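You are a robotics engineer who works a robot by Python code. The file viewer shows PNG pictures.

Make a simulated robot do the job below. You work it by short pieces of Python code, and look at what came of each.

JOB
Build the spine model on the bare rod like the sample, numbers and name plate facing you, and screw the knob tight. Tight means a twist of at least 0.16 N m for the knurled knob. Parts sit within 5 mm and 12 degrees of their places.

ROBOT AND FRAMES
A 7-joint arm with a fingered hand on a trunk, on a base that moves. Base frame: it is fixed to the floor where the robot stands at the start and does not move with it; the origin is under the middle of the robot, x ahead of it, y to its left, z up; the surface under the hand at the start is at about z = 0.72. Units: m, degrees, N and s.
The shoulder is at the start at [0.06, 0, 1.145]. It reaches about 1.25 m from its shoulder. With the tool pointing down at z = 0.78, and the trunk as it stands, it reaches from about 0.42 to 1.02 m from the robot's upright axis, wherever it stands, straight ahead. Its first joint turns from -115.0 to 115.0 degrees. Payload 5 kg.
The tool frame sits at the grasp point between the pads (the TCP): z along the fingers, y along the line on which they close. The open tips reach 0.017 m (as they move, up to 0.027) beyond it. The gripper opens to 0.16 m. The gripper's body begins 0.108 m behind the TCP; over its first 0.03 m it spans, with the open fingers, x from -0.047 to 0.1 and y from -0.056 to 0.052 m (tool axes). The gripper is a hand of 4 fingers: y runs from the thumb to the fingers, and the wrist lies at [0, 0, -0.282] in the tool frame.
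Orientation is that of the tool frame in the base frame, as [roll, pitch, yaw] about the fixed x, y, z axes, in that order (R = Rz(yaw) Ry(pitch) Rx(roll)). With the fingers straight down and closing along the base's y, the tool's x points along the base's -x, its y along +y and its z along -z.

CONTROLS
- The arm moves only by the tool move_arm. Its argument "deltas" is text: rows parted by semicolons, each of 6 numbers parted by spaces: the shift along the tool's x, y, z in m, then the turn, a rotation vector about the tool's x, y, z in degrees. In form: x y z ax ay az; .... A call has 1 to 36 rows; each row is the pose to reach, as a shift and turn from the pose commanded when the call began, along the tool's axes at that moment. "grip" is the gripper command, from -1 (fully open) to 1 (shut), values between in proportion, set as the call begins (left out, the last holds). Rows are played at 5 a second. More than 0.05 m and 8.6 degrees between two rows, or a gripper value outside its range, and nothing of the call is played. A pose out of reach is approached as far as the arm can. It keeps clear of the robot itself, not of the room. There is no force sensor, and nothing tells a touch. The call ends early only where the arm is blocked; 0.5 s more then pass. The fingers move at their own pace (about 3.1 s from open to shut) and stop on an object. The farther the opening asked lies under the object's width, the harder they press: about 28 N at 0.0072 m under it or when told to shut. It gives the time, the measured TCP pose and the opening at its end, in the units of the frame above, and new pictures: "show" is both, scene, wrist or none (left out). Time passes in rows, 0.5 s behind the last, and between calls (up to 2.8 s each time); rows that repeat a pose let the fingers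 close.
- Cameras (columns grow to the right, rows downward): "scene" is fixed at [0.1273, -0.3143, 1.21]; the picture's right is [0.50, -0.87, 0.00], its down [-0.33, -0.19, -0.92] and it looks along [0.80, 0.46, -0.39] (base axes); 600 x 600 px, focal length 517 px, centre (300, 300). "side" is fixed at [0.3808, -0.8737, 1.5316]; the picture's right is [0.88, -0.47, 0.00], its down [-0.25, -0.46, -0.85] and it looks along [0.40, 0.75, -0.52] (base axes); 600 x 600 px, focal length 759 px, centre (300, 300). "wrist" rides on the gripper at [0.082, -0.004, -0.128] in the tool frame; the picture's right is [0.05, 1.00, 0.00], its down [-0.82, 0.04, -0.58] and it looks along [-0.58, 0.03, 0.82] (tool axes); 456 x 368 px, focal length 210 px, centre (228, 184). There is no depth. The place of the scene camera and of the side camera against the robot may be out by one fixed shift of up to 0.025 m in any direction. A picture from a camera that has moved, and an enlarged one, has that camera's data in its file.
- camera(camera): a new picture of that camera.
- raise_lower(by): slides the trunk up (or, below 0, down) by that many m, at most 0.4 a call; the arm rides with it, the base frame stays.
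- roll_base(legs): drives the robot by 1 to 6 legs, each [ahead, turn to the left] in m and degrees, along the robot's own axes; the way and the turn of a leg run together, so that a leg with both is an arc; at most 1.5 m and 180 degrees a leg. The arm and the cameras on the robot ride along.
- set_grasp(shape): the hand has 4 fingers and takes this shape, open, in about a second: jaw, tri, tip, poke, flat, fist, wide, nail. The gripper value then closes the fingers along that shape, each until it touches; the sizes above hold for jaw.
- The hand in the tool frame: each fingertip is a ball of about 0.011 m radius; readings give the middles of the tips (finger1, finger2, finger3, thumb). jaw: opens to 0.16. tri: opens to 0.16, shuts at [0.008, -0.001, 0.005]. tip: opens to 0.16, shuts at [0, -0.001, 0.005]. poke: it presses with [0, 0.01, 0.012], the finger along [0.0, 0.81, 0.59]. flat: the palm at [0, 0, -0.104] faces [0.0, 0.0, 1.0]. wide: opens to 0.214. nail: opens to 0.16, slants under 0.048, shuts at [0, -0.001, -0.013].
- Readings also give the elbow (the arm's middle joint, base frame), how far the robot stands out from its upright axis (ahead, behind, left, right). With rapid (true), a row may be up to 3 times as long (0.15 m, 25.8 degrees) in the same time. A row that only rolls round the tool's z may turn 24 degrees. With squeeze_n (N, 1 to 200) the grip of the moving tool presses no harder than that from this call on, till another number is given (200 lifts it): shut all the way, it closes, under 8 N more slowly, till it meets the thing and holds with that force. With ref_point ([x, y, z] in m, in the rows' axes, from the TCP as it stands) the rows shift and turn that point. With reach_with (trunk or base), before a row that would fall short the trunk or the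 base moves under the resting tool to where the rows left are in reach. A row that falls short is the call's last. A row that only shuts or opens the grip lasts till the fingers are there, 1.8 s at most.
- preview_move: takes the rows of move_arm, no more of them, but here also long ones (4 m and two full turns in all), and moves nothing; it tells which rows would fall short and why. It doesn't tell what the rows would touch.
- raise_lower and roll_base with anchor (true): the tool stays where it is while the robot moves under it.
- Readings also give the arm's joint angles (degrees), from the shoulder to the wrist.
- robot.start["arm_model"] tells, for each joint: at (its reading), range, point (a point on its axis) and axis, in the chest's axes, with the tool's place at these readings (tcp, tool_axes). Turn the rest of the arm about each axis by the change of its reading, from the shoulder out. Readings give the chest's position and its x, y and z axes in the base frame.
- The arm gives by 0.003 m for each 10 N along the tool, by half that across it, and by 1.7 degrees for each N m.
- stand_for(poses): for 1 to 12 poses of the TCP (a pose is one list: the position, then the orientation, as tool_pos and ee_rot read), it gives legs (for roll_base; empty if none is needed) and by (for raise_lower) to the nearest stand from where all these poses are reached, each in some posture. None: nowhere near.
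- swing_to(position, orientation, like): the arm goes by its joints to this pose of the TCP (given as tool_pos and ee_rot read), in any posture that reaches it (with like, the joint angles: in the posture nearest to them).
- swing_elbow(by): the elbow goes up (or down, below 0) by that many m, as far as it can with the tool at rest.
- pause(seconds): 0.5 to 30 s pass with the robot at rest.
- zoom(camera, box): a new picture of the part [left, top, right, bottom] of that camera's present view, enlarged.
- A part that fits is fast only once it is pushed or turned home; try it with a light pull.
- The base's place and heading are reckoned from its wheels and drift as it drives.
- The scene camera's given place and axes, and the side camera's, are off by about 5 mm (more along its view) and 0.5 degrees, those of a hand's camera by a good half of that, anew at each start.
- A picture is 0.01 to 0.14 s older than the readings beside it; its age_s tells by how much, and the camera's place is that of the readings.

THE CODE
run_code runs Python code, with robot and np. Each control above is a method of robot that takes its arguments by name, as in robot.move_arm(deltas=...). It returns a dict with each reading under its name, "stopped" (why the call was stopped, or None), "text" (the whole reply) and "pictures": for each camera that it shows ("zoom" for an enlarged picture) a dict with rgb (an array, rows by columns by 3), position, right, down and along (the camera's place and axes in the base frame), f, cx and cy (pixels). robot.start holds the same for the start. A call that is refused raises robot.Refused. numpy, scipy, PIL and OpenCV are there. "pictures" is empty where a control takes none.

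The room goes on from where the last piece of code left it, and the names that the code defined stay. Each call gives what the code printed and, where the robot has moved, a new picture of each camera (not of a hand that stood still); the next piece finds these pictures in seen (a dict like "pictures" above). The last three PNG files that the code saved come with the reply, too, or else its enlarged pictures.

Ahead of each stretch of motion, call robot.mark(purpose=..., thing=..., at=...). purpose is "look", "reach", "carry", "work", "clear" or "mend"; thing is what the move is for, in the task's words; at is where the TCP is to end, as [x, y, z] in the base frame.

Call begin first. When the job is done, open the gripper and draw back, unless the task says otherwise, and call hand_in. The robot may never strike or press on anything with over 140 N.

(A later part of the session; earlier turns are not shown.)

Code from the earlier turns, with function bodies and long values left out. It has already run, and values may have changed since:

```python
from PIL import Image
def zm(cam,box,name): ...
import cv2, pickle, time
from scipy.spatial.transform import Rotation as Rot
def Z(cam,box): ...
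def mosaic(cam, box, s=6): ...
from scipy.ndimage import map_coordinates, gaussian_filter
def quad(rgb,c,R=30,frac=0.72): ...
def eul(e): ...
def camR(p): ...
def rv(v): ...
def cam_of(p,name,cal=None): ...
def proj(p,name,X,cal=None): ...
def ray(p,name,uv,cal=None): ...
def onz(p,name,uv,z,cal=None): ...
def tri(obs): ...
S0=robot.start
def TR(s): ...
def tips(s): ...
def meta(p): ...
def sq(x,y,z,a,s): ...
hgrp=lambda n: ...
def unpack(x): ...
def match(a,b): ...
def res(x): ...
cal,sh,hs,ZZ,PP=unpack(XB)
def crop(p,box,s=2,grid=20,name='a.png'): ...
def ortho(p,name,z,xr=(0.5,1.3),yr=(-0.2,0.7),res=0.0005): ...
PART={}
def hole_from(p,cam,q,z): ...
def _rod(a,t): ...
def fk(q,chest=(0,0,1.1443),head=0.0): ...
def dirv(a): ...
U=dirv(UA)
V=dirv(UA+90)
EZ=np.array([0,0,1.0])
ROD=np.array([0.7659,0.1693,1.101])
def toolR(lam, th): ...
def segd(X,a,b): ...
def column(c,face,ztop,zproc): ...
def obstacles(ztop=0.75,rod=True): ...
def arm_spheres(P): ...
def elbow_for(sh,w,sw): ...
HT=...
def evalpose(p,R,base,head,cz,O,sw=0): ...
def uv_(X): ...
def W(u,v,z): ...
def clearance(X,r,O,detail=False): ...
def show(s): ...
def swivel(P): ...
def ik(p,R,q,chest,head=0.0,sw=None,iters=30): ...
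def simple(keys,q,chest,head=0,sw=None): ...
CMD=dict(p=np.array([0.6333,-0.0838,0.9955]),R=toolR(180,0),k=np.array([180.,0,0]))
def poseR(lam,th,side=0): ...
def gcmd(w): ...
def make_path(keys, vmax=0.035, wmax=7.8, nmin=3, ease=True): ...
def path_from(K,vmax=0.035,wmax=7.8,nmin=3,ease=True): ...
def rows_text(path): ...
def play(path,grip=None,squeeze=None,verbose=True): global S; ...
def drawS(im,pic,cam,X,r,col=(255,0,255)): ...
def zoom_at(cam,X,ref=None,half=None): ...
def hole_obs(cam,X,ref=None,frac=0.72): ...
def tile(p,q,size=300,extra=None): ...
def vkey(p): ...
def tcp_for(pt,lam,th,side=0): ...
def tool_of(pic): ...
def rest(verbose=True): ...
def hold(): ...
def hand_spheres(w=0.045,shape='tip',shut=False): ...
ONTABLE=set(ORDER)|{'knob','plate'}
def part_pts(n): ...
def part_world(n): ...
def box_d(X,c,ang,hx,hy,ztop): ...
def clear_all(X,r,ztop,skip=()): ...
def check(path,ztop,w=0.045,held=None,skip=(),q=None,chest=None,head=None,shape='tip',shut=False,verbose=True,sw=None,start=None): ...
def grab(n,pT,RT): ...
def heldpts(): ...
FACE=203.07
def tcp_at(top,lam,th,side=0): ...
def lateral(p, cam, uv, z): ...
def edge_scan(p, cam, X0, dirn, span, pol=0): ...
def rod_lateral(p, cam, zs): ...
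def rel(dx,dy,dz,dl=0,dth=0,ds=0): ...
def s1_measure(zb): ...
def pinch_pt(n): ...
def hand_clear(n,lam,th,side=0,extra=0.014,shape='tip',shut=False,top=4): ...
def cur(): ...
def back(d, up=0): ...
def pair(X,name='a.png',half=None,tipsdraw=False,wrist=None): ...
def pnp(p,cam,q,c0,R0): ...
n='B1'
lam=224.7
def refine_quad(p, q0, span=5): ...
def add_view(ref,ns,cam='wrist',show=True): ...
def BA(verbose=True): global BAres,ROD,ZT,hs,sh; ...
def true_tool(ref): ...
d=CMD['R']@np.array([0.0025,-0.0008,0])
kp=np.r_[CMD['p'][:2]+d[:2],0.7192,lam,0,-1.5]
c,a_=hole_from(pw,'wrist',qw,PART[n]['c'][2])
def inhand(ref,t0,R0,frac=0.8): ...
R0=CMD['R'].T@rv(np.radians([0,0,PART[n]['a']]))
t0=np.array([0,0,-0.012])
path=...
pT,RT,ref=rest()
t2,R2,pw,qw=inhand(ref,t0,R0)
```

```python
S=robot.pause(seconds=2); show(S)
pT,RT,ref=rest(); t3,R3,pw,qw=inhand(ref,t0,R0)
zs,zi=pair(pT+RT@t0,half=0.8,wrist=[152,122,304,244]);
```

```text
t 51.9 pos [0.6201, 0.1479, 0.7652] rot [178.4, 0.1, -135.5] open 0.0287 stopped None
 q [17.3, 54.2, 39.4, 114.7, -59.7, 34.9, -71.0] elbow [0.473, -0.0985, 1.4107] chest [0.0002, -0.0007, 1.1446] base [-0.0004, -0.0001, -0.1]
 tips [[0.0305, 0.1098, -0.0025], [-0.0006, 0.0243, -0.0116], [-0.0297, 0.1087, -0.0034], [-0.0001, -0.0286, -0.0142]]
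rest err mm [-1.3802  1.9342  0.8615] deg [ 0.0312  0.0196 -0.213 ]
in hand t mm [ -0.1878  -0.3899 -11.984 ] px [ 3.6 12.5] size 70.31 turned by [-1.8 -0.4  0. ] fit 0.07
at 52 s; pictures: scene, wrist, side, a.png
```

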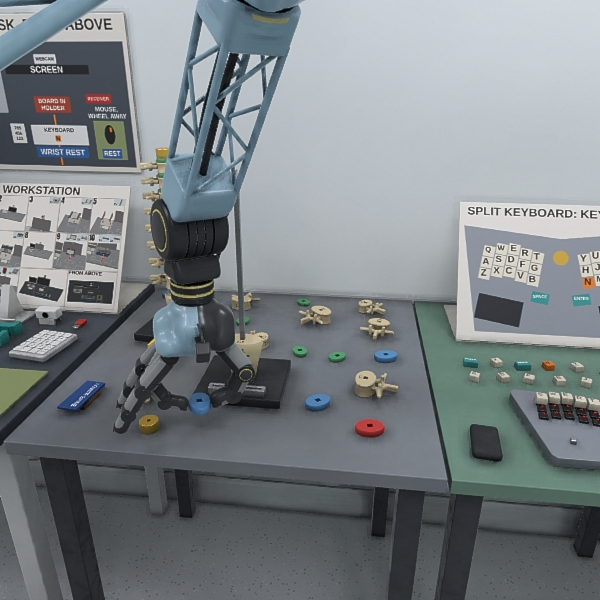

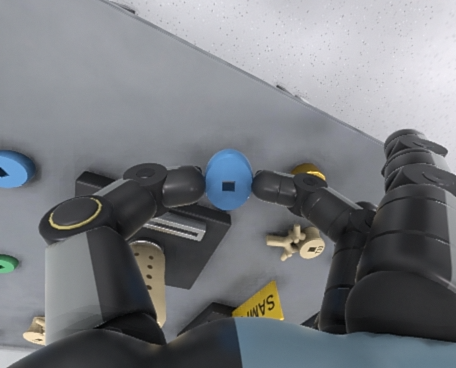

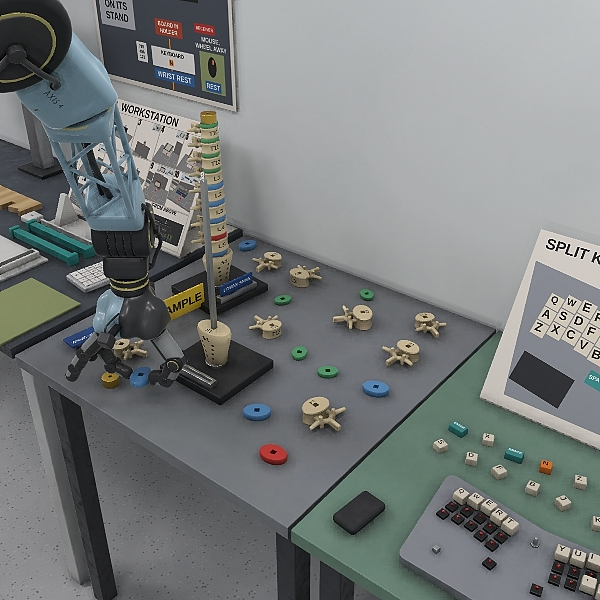

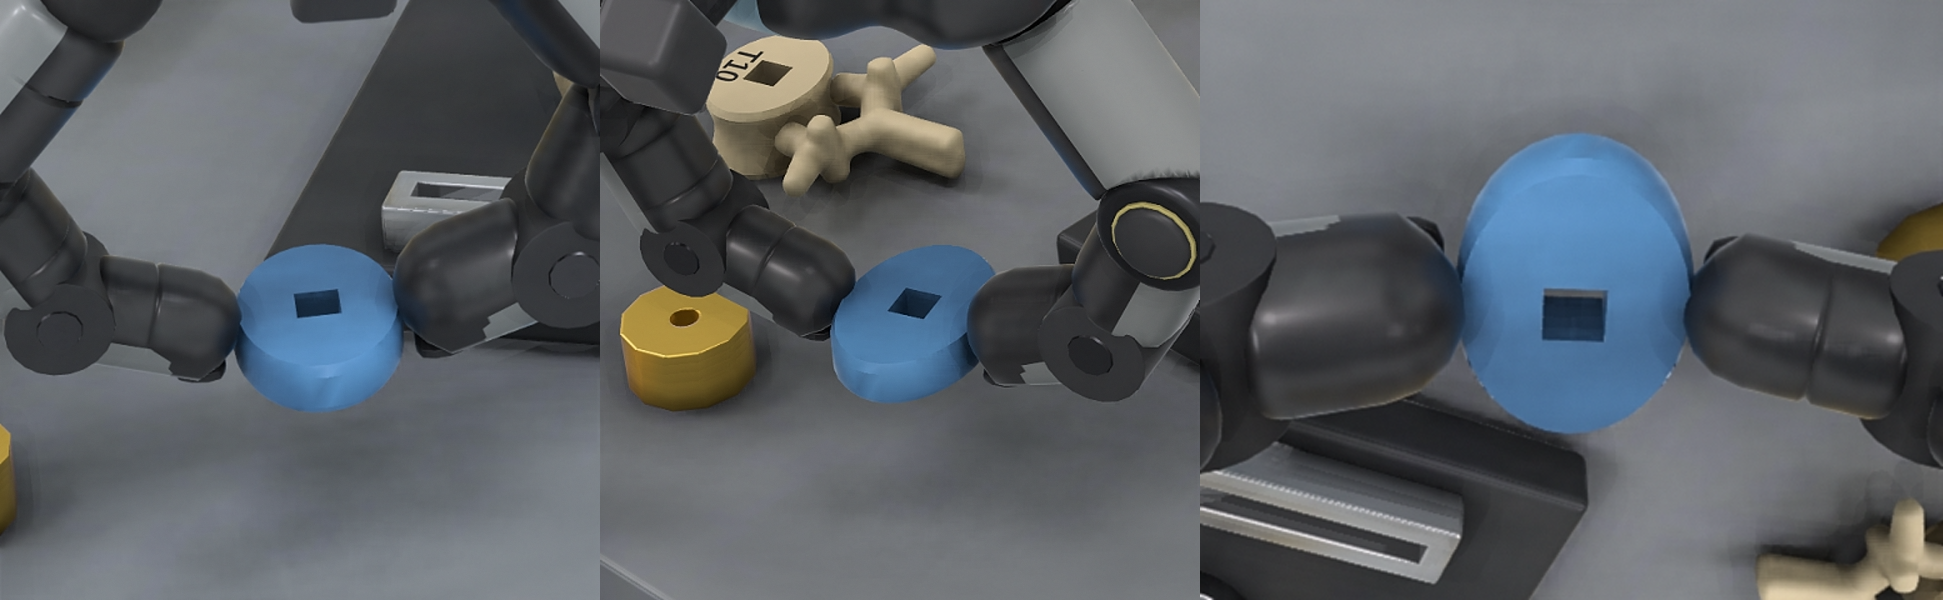

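```python
HELD=dict(n='B1',t=t3,R=R3); ONTABLE.discard('B1')
def angles(R,near):
    y,p,r=Rot.from_matrix(R).as_euler('ZYX',degrees=True); return np.array([near+(y-near+180)%360-180,p,(r%360)-180])
def key_for_top(top,lam_near):
    best=None
    for yaw in ([FACE,FACE-180] if HELD['n'][0] in 'BRG' else [FACE]):
        R=rv(np.radians([0,0,yaw]))@HELD['R'].T; a=angles(R,lam_near)
        if best is None or abs(a[0]-lam_near)<abs(best[1][0]-lam_near): best=(R,a)
    return np.r_[top-best[0]@HELD['t'],best[1]]
kh=key_for_top(ROD+[0,0,0.011+0.005],113); print(kh)
path=make_path([np.r_[0.66,0.14,0.88,200,0,-1],[0.70,0.145,1.06,150,0,0],np.r_[kh[:3]+[-0.02,-0.006,0.022],kh[3]+6,kh[4:]],np.r_[kh[:3]+[0,0,0.01],kh[3:]],kh],vmax=0.028,wmax=6.5)
def hand_spheres(w=0.045,shape='tip',shut=False):
    half=w/2; S_=[]
    for x in (-0.025,0.025):
        for y in (-0.032,0.03):
            for z in (-0.125,-0.15): S_.append((x,y,z,0.026))
    S_+=[(-0.052,y,z,0.013) for y in (-0.005,0.005) for z in (-0.135,-0.155)]
    S_+=[(0,0,-0.18,0.038),(0,0,-0.215,0.043),(0,0,-0.282,0.066),(0.09,-0.004,-0.134,0.02),(0.06,0,-0.14,0.02)]
    xs=(0,) if shape!='jaw' else (-0.03,0,0.03)
    if shape=='nail':
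        for sg,r in ((1,0.014),(-1,0.016)):
            for y,z in ((0.05,-0.085),(0.066,-0.055),(half+0.042,-0.035),(half+0.034,-0.02)): S_.append((0,sg*y,z,r))
    else:
        for t in (0.2,0.45,0.75):
            for x in xs: S_.append((x,0.035+(half+0.011-0.035)*t+0.022*np.sin(np.pi*t),-0.105+0.111*t,0.015))
            S_.append((0,-0.035-(half+0.013-0.035)*t-0.022*np.sin(np.pi*t),-0.105+0.111*t,0.018))
    if shape!='jaw':
        e=(0.105,-0.001) if shut else (0.125,-0.0135)
        for x in (-0.03,0.03):
            for t,r in ((0.25,.014),(0.5,.015),(0.78,.014),(1,.011)): S_.append((x,0.035+(e[0]-0.035)*t,-0.105+(e[1]+0.105)*t,r))
    else:
        for x in (-0.03,0.03): S_.append((x,half+0.011,0.006,0.011))
    dz=-0.018 if shape=='nail' else 0
    S_+=[(0,half+0.011,0.006+dz,0.011),(0,-half-0.013,0.004+dz,0.013)]
    return np.array(S_)
b_,qs,_=check(path,0.8137,w=0.03,held=heldpts(),shape='nail',shut=True)
robot.mark(purpose='carry',thing='blue disc',at=[0.765,0.169,0.81])
if min(v[0] for v in b_.values())>-0.002: play(path)
pT,RT,ref=rest(); t4,R4,pw,qw=inhand(ref,HELD['t'],HELD['R'])
zs,zi=pair(ROD+[0,0,0.01],half=0.8,wrist=[152,122,304,244])
```

```text
[  0.7648   0.1691   1.1056 113.0316  -0.4013   0.3353]
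rows 21 tight: [('part:rod', -1, 20), ('hand:rod', 4, 12), ('hand:knob', 27, 0), ('hand:table', 43, 0), ('part:table', 51, 0), ('hand:stand', 55, 0), ('hand:T10', 57, 0)]
  q end [  9.  35.  33.  85. -19.  67.   5.] sw -19 limit margin [ 91.  48. 102.  32. 104.  47. 101.] min|j6| 35.0 max step [2. 2. 2. 3. 3. 2. 6.]
t 56.6 pos [0.765, 0.17, 1.1065] rot [-179.8, -0.6, 113.1] open 0.0281 stopped None
 q [9.1, 34.5, 33.7, 85.2, -19.3, 66.5, 4.5] elbow [0.3726, -0.0262, 1.5359] chest [0.001, 0.0002, 1.1439] base [-0.0004, -0.0001, -0.1]
 tips [[0.0297, 0.1041, 0.0002], [0.0003, 0.0243, -0.0108], [-0.0298, 0.1041, 0.0011], [-0.0001, -0.0286, -0.0142]]
 err mm [0.2475 0.9164 0.8806] deg [ 0.2358 -0.0466  0.0673] rows 21 swivel -19.4
rest err mm [-0.3995  1.3203  1.4   ] deg [0.21   0.0416 0.2885]
in hand t mm [  1.188    0.0852 -14.4563] px [ 8.6 15.8] size 66.69 turned by [10.2  8.2 -1.4] fit 3.44
at 57 s; pictures: scene, wrist, side, a.png
```

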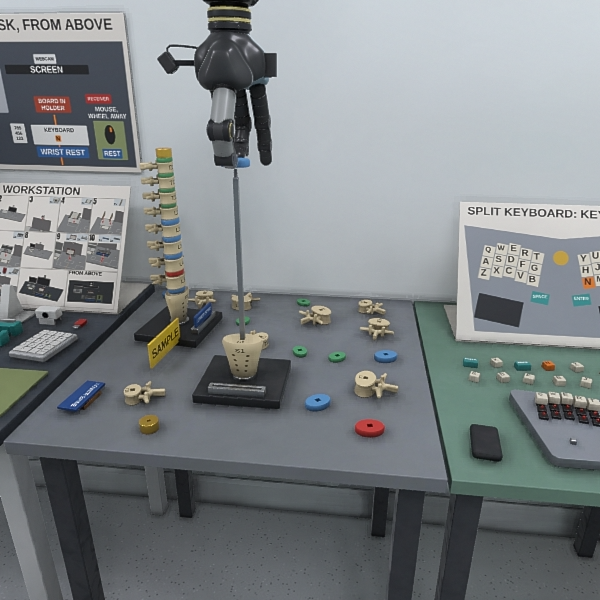

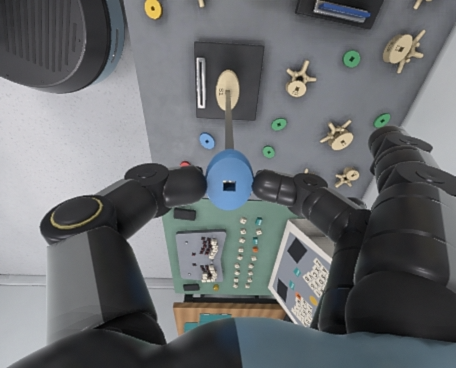

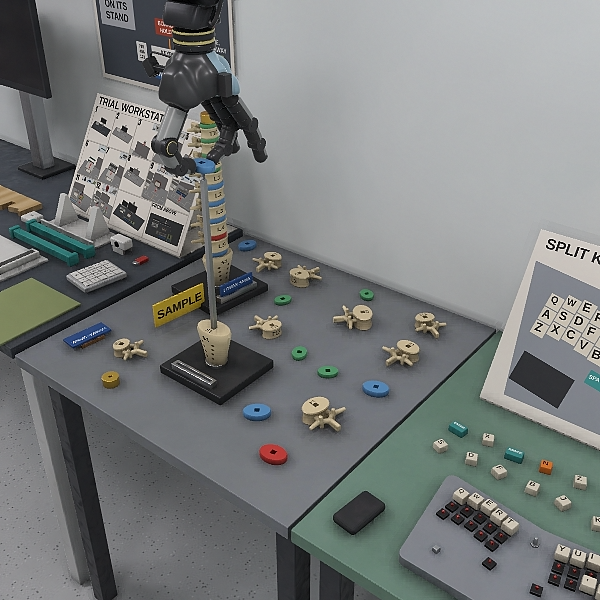

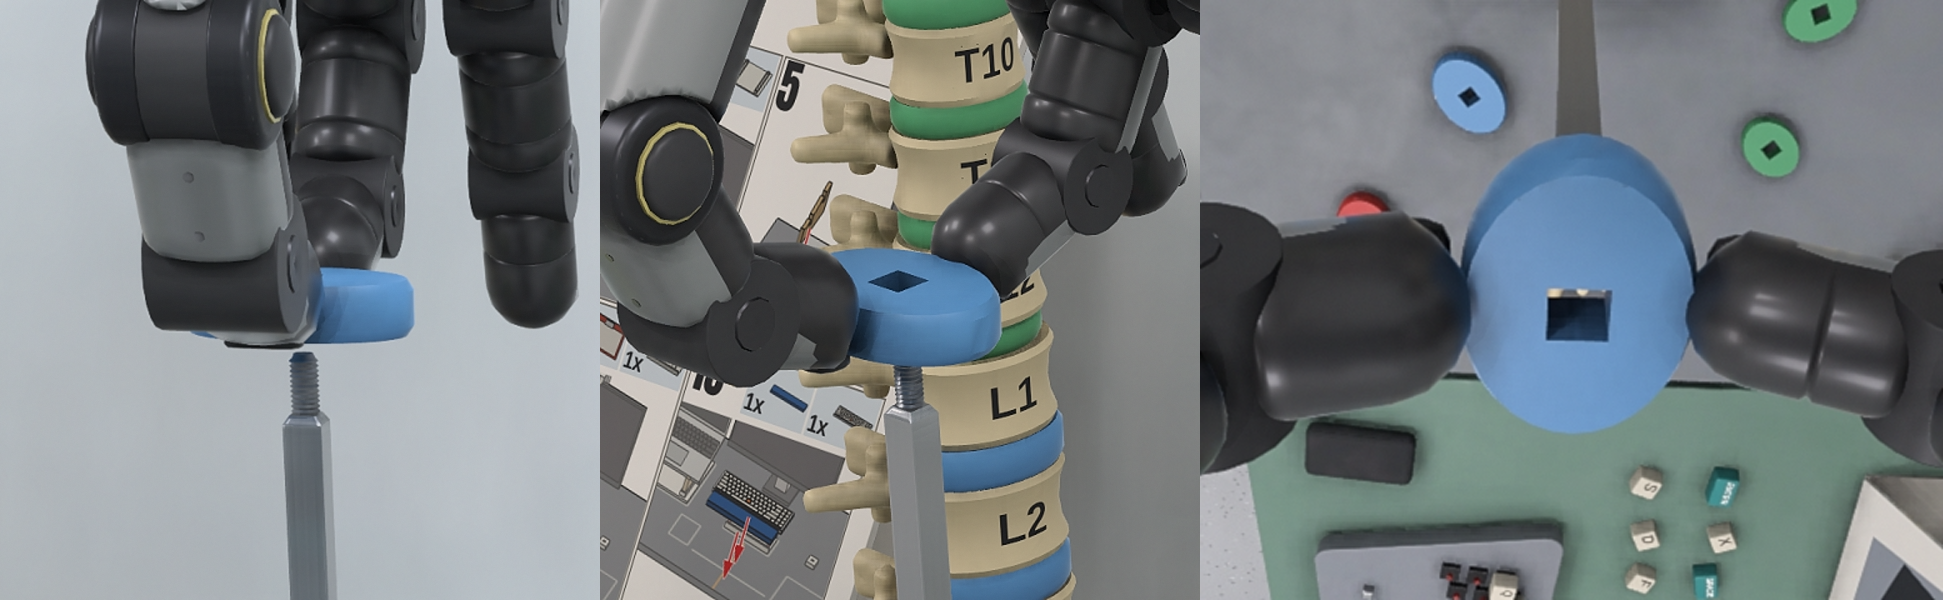

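```python
def quad2(p,q0,search=14):
    # hole outline by colour distance from the top face; q0 = predicted corners (shape right, place rough)
    rgb=gaussian_filter(p['rgb'].astype(float),(0.7,0.7,0)); c=q0.mean(0)
    def samp(im,pts): return map_coordinates(im,[pts[:,1]-0.5,pts[:,0]-0.5],order=1,mode='nearest')
    ring=np.concatenate([c+(q0[i]*(1-s)+q0[(i+1)%4]*s-c)*k for i in range(4) for s in np.linspace(0,1,8)[:,None,None] for k in (1.7,2.0)]).reshape(-1,2)
    col=np.array([np.median(samp(rgb[...,k],ring)) for k in range(3)])
    D=np.linalg.norm(rgb-col,axis=2); Dm=np.minimum(D,0.3*np.linalg.norm(col))
    edge=np.concatenate([q0[i]*(1-s)+q0[(i+1)%4]*s for i in range(4) for s in np.linspace(0.05,0.95,8)[:,None,None]]).reshape(-1,2)
    ins=np.vstack([c+(edge-c)*0.8,c+(edge-c)*0.4]); out=c+(edge-c)*1.22
    best=max(((samp(Dm,ins+[dx,dy]).mean()-samp(Dm,out+[dx,dy]).mean(),dx,dy) for dx in range(-search,search+1) for dy in range(-search,search+1)))
    q=q0+best[1:]; span=max(3,min(6,0.3*np.min(np.linalg.norm(q0-np.roll(q0,1,0),axis=1))))
    for it in range(2):
        lines=[]; cen=q.mean(0)
        for i in range(4):
            a,b=q[i],q[(i+1)%4]; d=(b-a)/np.linalg.norm(b-a); nn=np.array([d[1],-d[0]])
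            if nn@(a-cen)<0: nn=-nn
            ts=np.arange(-span,span+0.01,0.1); pts=[]
            for s in np.linspace(0.2,0.8,15):
                p_=a+(b-a)*s; P_=p_+ts[:,None]*nn
                v=np.stack([samp(rgb[...,k],P_) for k in range(3)],1); gr=gaussian_filter(np.linalg.norm(np.gradient(v,axis=0),axis=1),4)
                pk_=[j for j in range(1,len(ts)-1) if gr[j]>=gr[j-1] and gr[j]>gr[j+1] and gr[j]>0.4*gr.max()]
                j=pk_[-1] if pk_ else int(np.argmax(gr)); pts.append(p_+nn*ts[j])
            vx,vy,px,py=cv2.fitLine(np.array(pts,np.float32),cv2.DIST_HUBER,0,0.01,0.01).ravel(); lines.append(np.cross([px,py,1],[px+vx,py+vy,1]))
        q=np.array([(lambda v:v[:2]/v[2])(np.cross(lines[i-1],lines[i])) for i in range(4)])
    return q
def hole2(cam,c,Rp,ref,search=None):
    p=zoom_at(cam,c,ref); q0=proj(p,cam,c+sq(0,0,0,0,hs)@Rp.T)
    return p,quad2(p,q0,search or (30 if cam=='wrist' else 16))
def inhand(ref,t0,R0):
    pT,RT=tool_of(ref); pw,qw=hole2('wrist',pT+RT@t0,RT@R0,ref)
    c,Rp,e=pnp(pw,'wrist',qw,pT+RT@t0,RT@R0); t=RT.T@(c-pT); R=RT.T@Rp
    print('in hand t mm',(t*1000).round(2),'px',(qw.mean(0)-[pw['cx'],pw['cy']]).round(1),'turned by',Rot.from_matrix(R@R0.T).as_rotvec(degrees=True).round(1),'fit %.2f'%e)
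    return t,R,pw,qw
def rod_line(p,cam,zs):
    # sideways place of the rod's axis from both outline edges (outermost edges)
    C,_=cam_of(p,cam); d=ROD-C; n=np.array([-d[1],d[0],0]); n/=np.linalg.norm(n); hw=0.004*(abs(n@U)+abs(n@V)); ts=np.linspace(-0.009,0.009,361)
    g=gaussian_filter(p['rgb'].astype(float),(0.8,0.8,0)); acc=[]
    for z in zs:
        uv=proj(p,cam,np.r_[ROD[:2],z]+ts[:,None]*n)-0.5
        v=np.stack([map_coordinates(g[...,k],[uv[:,1],uv[:,0]],order=1,mode='nearest') for k in range(3)],1); acc.append(np.linalg.norm(np.gradient(v,axis=0),axis=1))
    gr=gaussian_filter(np.median(acc,0),2); cs=np.linspace(-0.0035,0.0035,281)
    sc_=np.sqrt(np.interp(cs-hw,ts,gr)*np.interp(cs+hw,ts,gr)); return cs[np.argmax(sc_)],n,sc_.max()
def align(ref,zrod=None,pic=True):
    # offset of the held part's top hole from the rod's axis
    pT,RT=tool_of(ref); t,R,pw,qw=inhand(ref,HELD['t'],HELD['R']); top=pT+RT@t; Rp=RT@R
    pi_,qi=hole2('side',top,Rp,S0['pictures']['side']); ls,ns=lateral(pi_,'side',qi.mean(0),0)
    zr=zrod if zrod is not None else top[2]-HT[HELD['n']]-0.075
    pr=zoom_at('wrist',np.r_[ROD[:2],zr],ref); lr,nr,score=rod_line(pr,'wrist',np.linspace(zr-0.025,zr+0.012,14)); lw,nw=lateral(pw,'wrist',qw.mean(0),0)
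    xy=np.linalg.solve(np.array([ns[:2],nw[:2]]),[ls,lw-lr]); C,d=ray(pi_,'side',qi.mean(0)); d=d[0]; s=(ROD[:2]+xy-C[:2])@d[:2]/(d[:2]@d[:2]); z=C[2]+s*d[2]
    yaw=(np.degrees(np.arctan2(Rp[1,0],Rp[0,0]))-FACE+90)%180-90
    print('side %.2f wrist %.2f rod %.2f (%.2f) -> offset mm'%(ls*1e3,lw*1e3,lr*1e3,score),(xy*1e3).round(2),'top z %.4f'%z,'| by readings',((top-ROD)[:2]*1e3).round(2),'%.4f'%top[2],'| yaw %.1f'%yaw,'up',np.degrees(Rp[:2,2]).round(1))
    if pic: Image.fromarray(np.hstack([tile(pw,qw,368),tile(pi_,qi,368),pr['rgb']])).save('t.png')
    return xy,z,yaw,Rp
xy,ztop,yaw,Rp=align(ref)
```

```text
in hand t mm [-2.97  0.24 -8.15] px [ 7.5 12.8] turned by [-7.5 -3.  -6.1] fit 2.68
side 0.77 wrist 0.68 rod 1.55 (8.15) -> offset mm [-0.89 -0.18] top z 1.1168 | by readings [ 1.26 -1.  ] 1.1151 | yaw 6.6 up [-8.  -0.9]
at 57 s; pictures: t.png
```

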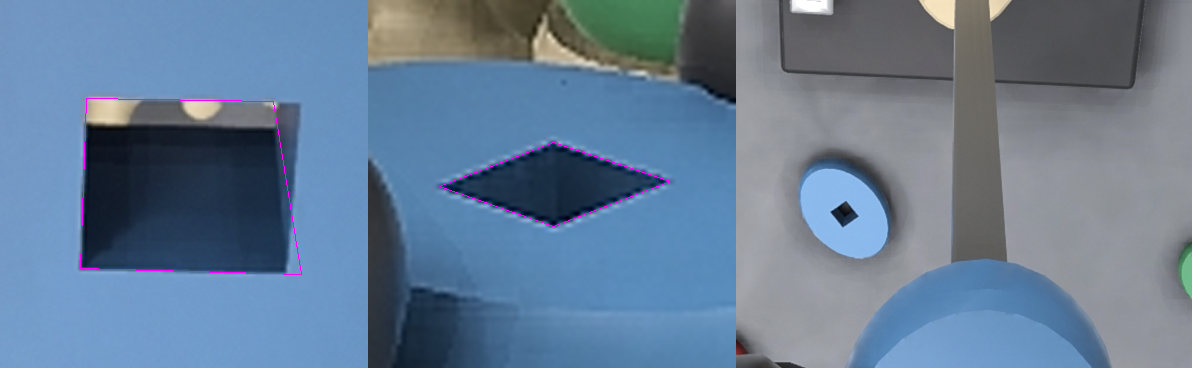

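```python
def quad2(p,q0,search=14):
    rgb=gaussian_filter(p['rgb'].astype(float),(0.7,0.7,0)); c=q0.mean(0)
    def samp(im,pts): return map_coordinates(im,[pts[:,1]-0.5,pts[:,0]-0.5],order=1,mode='nearest')
    ring=np.concatenate([c+(q0[i]*(1-s)+q0[(i+1)%4]*s-c)*k for i in range(4) for s in np.linspace(0,1,8)[:,None,None] for k in (1.7,2.0)]).reshape(-1,2)
    col=np.array([np.median(samp(rgb[...,k],ring)) for k in range(3)])
    D=np.linalg.norm(rgb-col,axis=2); Dm=np.minimum(D,0.25*np.linalg.norm(col))
    edge=np.concatenate([q0[i]*(1-s)+q0[(i+1)%4]*s for i in range(4) for s in np.linspace(0.05,0.95,8)[:,None,None]]).reshape(-1,2)
    ins=np.vstack([c+(edge-c)*0.88,c+(edge-c)*0.7,c+(edge-c)*0.4]); out=np.vstack([c+(edge-c)*1.12,c+(edge-c)*1.25])
    best=max(((samp(Dm,ins+[dx,dy]).mean()-samp(Dm,out+[dx,dy]).mean(),dx,dy) for dx in range(-search,search+1) for dy in range(-search,search+1)))
    q=q0+best[1:]; span=max(3,min(7,0.3*np.min(np.linalg.norm(q0-np.roll(q0,1,0),axis=1))))
    for it in range(2):
        lines=[]; cen=q.mean(0)
        for i in range(4):
            a,b=q[i],q[(i+1)%4]; d=(b-a)/np.linalg.norm(b-a); nn=np.array([d[1],-d[0]])
            if nn@(a-cen)<0: nn=-nn
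            ts=np.arange(-span,span+0.01,0.1); pts=[]
            for s in np.linspace(0.15,0.85,17):
                p_=a+(b-a)*s; P_=p_+ts[:,None]*nn
                v=np.stack([samp(rgb[...,k],P_) for k in range(3)],1); gr=gaussian_filter(np.linalg.norm(np.gradient(v,axis=0),axis=1),4); Dv=samp(D,P_)
                pk_=[j for j in range(1,len(ts)-1) if gr[j]>=gr[j-1] and gr[j]>gr[j+1] and gr[j]>0.2*gr.max() and Dv[max(j-15,0)]>Dv[min(j+15,len(ts)-1)]+0.1*np.linalg.norm(col)]
                j=pk_[-1] if pk_ else int(np.argmax(gr)); pts.append(p_+nn*ts[j])
            pts=np.array(pts); bestl=None
            for i1 in range(0,8):
                for i2 in range(9,17):
                    l=np.cross(np.r_[pts[i1],1],np.r_[pts[i2],1]); l/=np.linalg.norm(l[:2]); e=np.abs(pts@l[:2]+l[2]); sc_=np.minimum(e,0.5).sum()
                    if bestl is None or sc_<bestl[0]: bestl=(sc_,e<0.5)
            vx,vy,px,py=cv2.fitLine(pts[bestl[1]].astype(np.float32),cv2.DIST_L2,0,0.01,0.01).ravel(); lines.append(np.cross([px,py,1],[px+vx,py+vy,1]))
        q=np.array([(lambda v:v[:2]/v[2])(np.cross(lines[i-1],lines[i])) for i in range(4)])
    return q
xy,ztop,yaw,Rp=align(ref)
```

```text
in hand t mm [ -0.25   0.2  -11.9 ] px [ 8.7 12.7] turned by [ 1.5 -0.1 -0.3] fit 0.23
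side 0.78 wrist 0.82 rod 1.55 (8.47) -> offset mm [-0.83  0.01] top z 1.1167 | by readings [0.17 1.45] 1.1189 | yaw 0.6 up [1.3 0.5]
at 57 s; pictures: t.png
```

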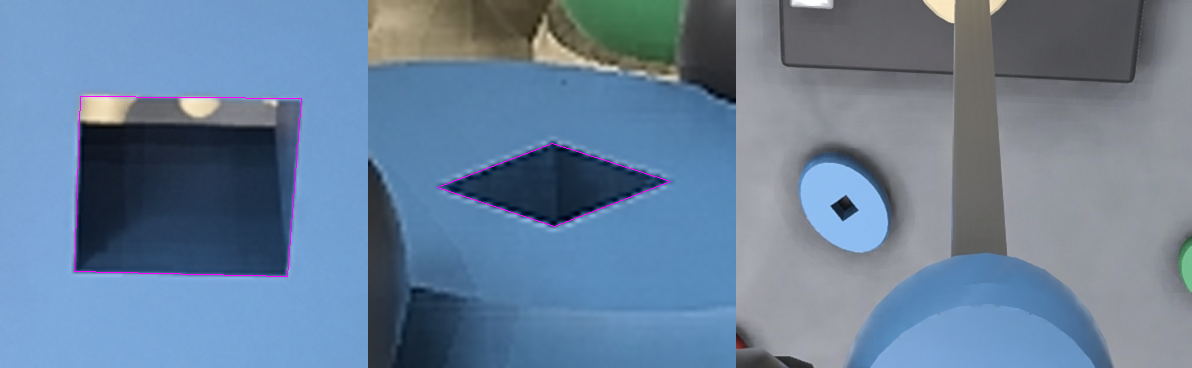

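```python
path=np.array([rel(0.7,0.3,-3),rel(0.7,0.3,-8),rel(0.7,0.3,-13),rel(0.7,0.3,-17),rel(0.7,0.3,-21),rel(0.7,0.3,-28),rel(0.7,0.3,-36),rel(0.7,0.3,-40)])
play(path)
pT,RT,ref=rest()
zs,zi=pair(ROD+[0,0,-0.02],half=0.8,wrist=[152,122,304,244])
```

```text
t 58.6 pos [0.7659, 0.1712, 1.0647] rot [-179.8, -0.6, 113.1] open 0.028 stopped None
 q [8.4, 36.4, 32.5, 87.3, -20.3, 62.5, 5.3] elbow [0.385, -0.0235, 1.5238] chest [0.001, 0.0001, 1.1439] base [-0.0004, -0.0001, -0.1]
 tips [[0.0295, 0.11, -0.0036], [0.0003, 0.0243, -0.0108], [-0.0304, 0.1104, -0.0037], [-0.0001, -0.0286, -0.0142]]
 err mm [ 0.4475  1.8164 -0.9194] deg [ 0.2358 -0.0466  0.0673] rows 8 swivel -19.3
rest err mm [-0.6691  1.4767  0.62  ] deg [0.2805 0.0266 0.2864]
at 59 s; pictures: scene, wrist, side, a.png
```

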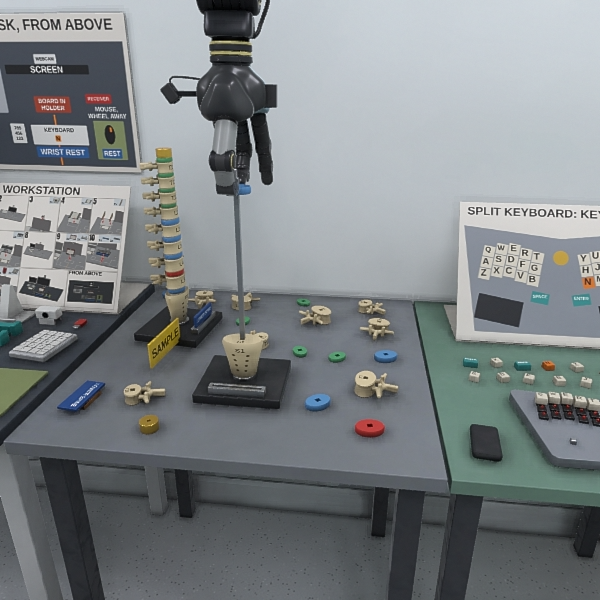

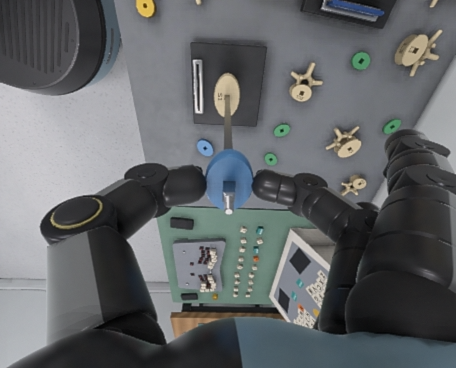

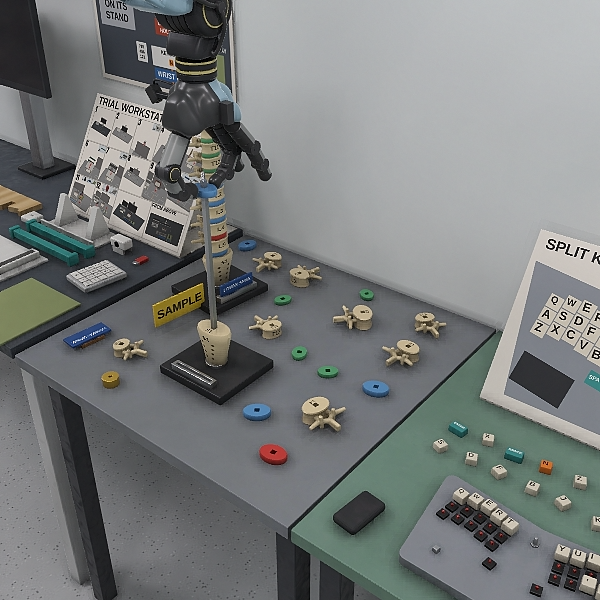

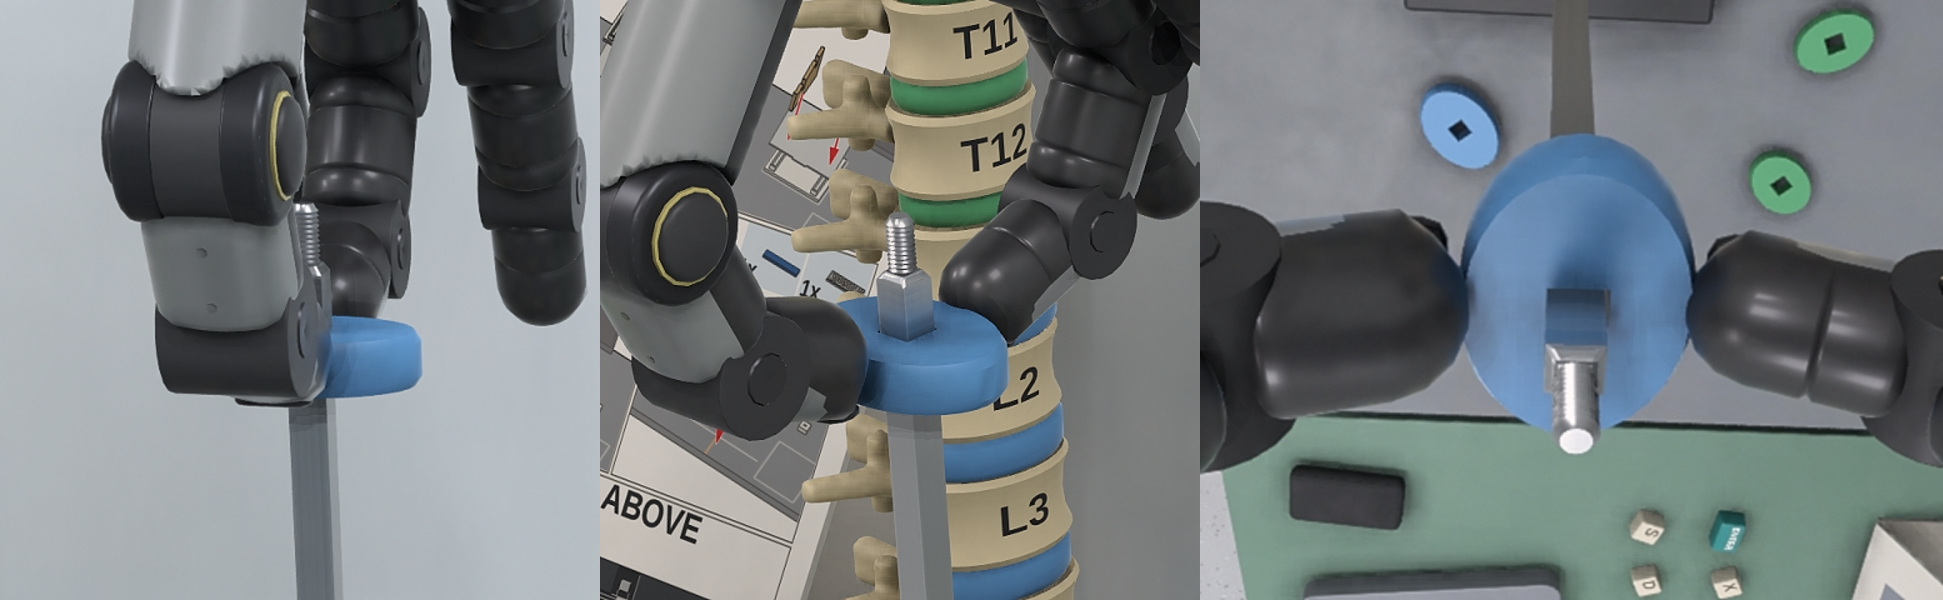

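```python
def pivot_path(pin,th1,dz1,dz2=None,wmax=6,vmax=0.022):
    # keep the tool point pin on its vertical line; lean to th1 over the first dz1, then go on down to dz2
    X0=CMD['p']+CMD['R']@pin; lam,th0,side=CMD['k']
    n1=max(int(np.ceil(abs(th1-th0)/wmax))+1,int(np.ceil(dz1/vmax)),2); s=np.arange(1,n1+1)/n1; ss=0.5*s+0.5*(3*s**2-2*s**3)
    TH=list(th0+(th1-th0)*ss); DZ=list(dz1*s)
    if dz2 is not None and dz2>dz1:
        n=1
        while True:
            i=np.arange(n); w=np.minimum(1,np.minimum((i+2)/3,(n-i)/4))
            if w.sum()*vmax>=dz2-dz1: break
            n+=1
        DZ+=list(dz1+np.cumsum(w)/w.sum()*(dz2-dz1)); TH+=[th1]*n
    return np.array([np.r_[X0-EZ*d-poseR(lam,t,side)@pin,lam,t,side] for t,d in zip(TH,DZ)])
pinN=np.array([0,0,-0.0125])
path=pivot_path(pinN,35,0.05)
check(pivot_path(pinN,35,0.05,0.25),0.75,w=0.03,shape='nail',shut=True)
play(path)
pT,RT,ref=rest()
zs,zi=pair(ROD+[0,0,-0.05],half=1.2,wrist=[152,122,304,244]); print(proj(zs,'scene',ROD),proj(zi,'side',ROD))
```

```text
rows 18 tight: [('hand:rod', 8, 0), ('hand:T12', 52, 17), ('hand:stand', 60, 17), ('hand:table', 70, 17), ('hand:sign', 83, 17), ('arm:rod', 90, 15), ('hand:sample', 103, 15)]
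  q end [-18.  54.  11.  93. -59.  54.  47.] sw -9 limit margin [ 94.  54. 114.  53. 105.  50. 125.] min|j6| 54.0 max step [4. 2. 3. 1. 5. 1. 5.]
t 60.2 pos [0.7677, 0.1636, 1.0179] rot [-179.7, 34.7, 113.0] open 0.0273 stopped None
 q [-14.3, 38.4, 16.4, 92.9, -50.8, 65.0, 33.6] elbow [0.3878, 0.1001, 1.5081] chest [0.0008, 0.0007, 1.1442] base [-0.0004, -0.0001, -0.1]
 tips [[0.0304, 0.1008, 0.0009], [0.0002, 0.0236, -0.0123], [-0.0297, 0.1001, 0.0007], [0.0001, -0.0289, -0.0141]]
 err mm [-0.5918  0.895   0.0204] deg [ 0.2874  0.0906 -0.0114] rows 7 swivel -10.2
rest err mm [-1.4509  2.0207 -0.3256] deg [0.2228 0.1412 0.0354]
[[296.941  140.6079]] [[289.6121 153.5117]]
at 60 s; pictures: scene, wrist, side, a.png
```

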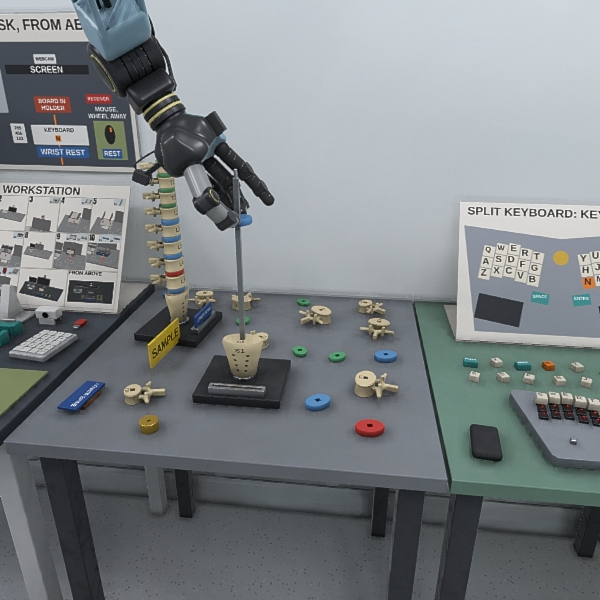

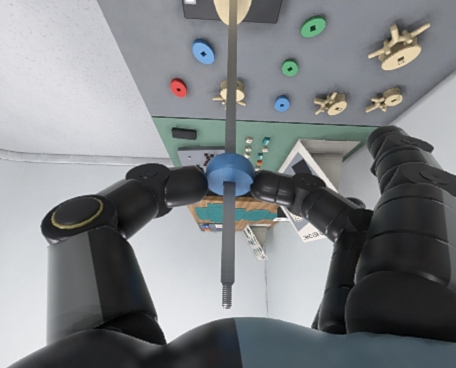

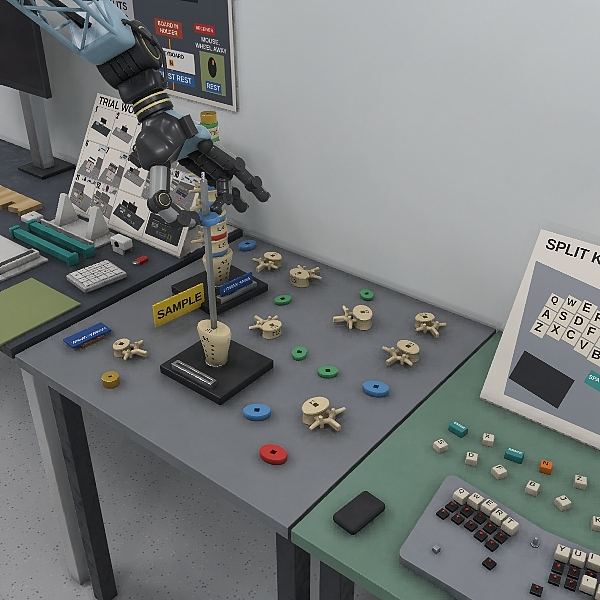

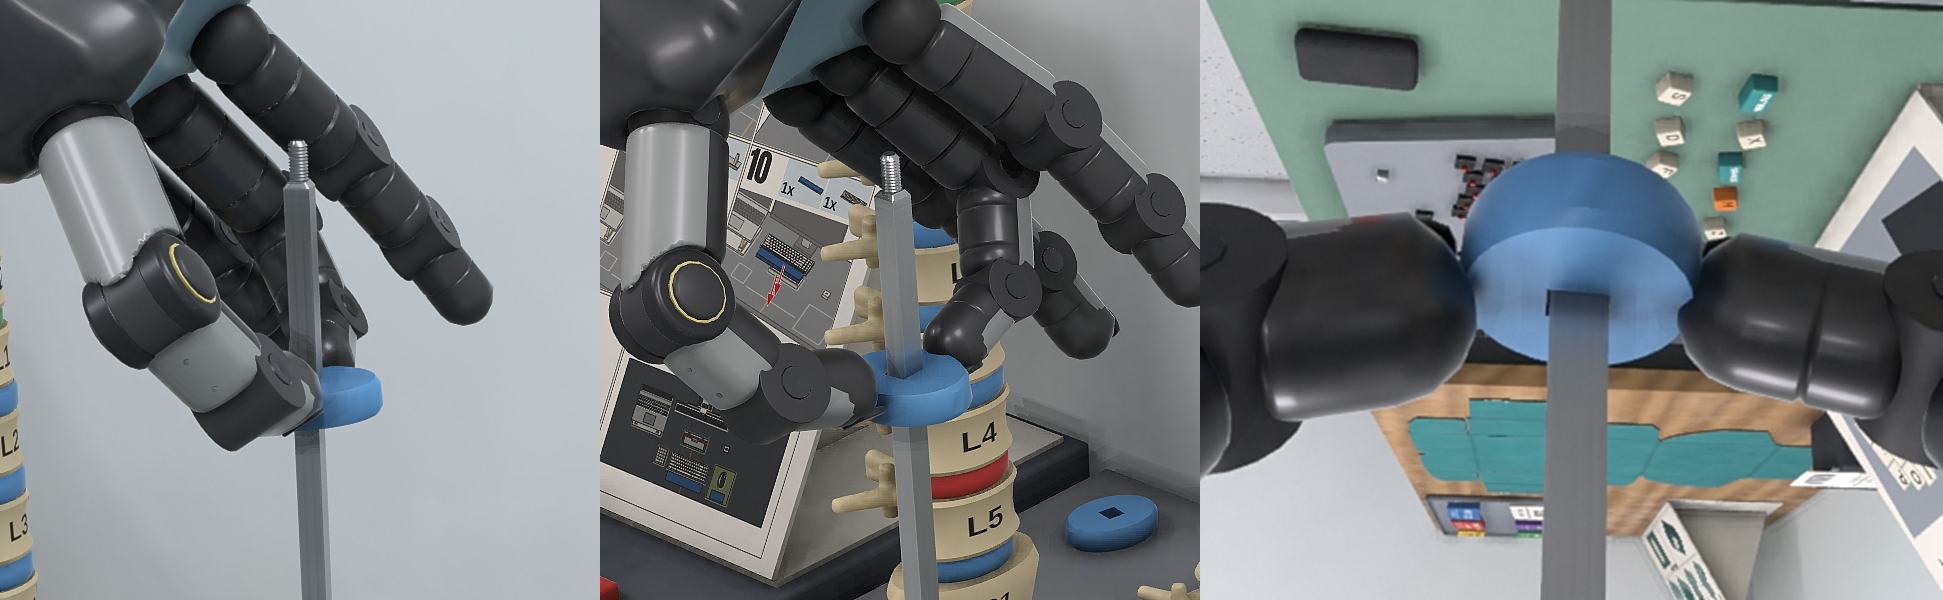

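```python
path=make_path([rel(0,0,-197)],vmax=0.025)
play(path)
zs,zi=pair(np.r_[ROD[:2],0.82],half=0.8,name='a.png')
robot.mark(purpose='clear',thing='blue disc',at=list(CMD['p']))
play(hold(),grip=gcmd(0.047))
zs,zi=pair(np.r_[ROD[:2],0.82],half=0.8,name='b.png')
```

```text
t 62.7 pos [0.7681, 0.1648, 0.8222] rot [-179.8, 34.8, 113.0] open 0.0256 stopped None
 q [-17.8, 53.6, 11.4, 93.1, -59.0, 54.1, 46.8] elbow [0.4663, 0.1368, 1.4078] chest [0.0014, -0.0002, 1.1466] base [-0.0004, -0.0001, -0.1]
 tips [[0.0301, 0.11, -0.0033], [0.0002, 0.0236, -0.0123], [-0.0302, 0.111, -0.0035], [-0.0002, -0.0263, -0.0144]]
 err mm [-0.1918  2.095   1.3204] deg [ 0.2275 -0.0239  0.0458] rows 10 swivel -9.2
t 64.4 pos [0.7669, 0.1654, 0.8208] rot [-179.7, 34.8, 113.2] open 0.0478 stopped None
 q [-17.8, 53.7, 11.4, 93.1, -59.0, 54.1, 46.7] elbow [0.4663, 0.1368, 1.4078] chest [0.0016, -0.0002, 1.1464] base [-0.0004, -0.0001, -0.1]
 tips [[0.0309, 0.1235, -0.015], [-0.0001, 0.0346, -0.0125], [-0.0304, 0.1213, -0.0118], [0.0003, -0.0369, -0.0139]]
 err mm [-1.3918  2.695  -0.0796] deg [0.1953 0.0519 0.1886] rows 1 swivel -9.2
at 64 s; pictures: scene, wrist, side, a.png, b.png
```

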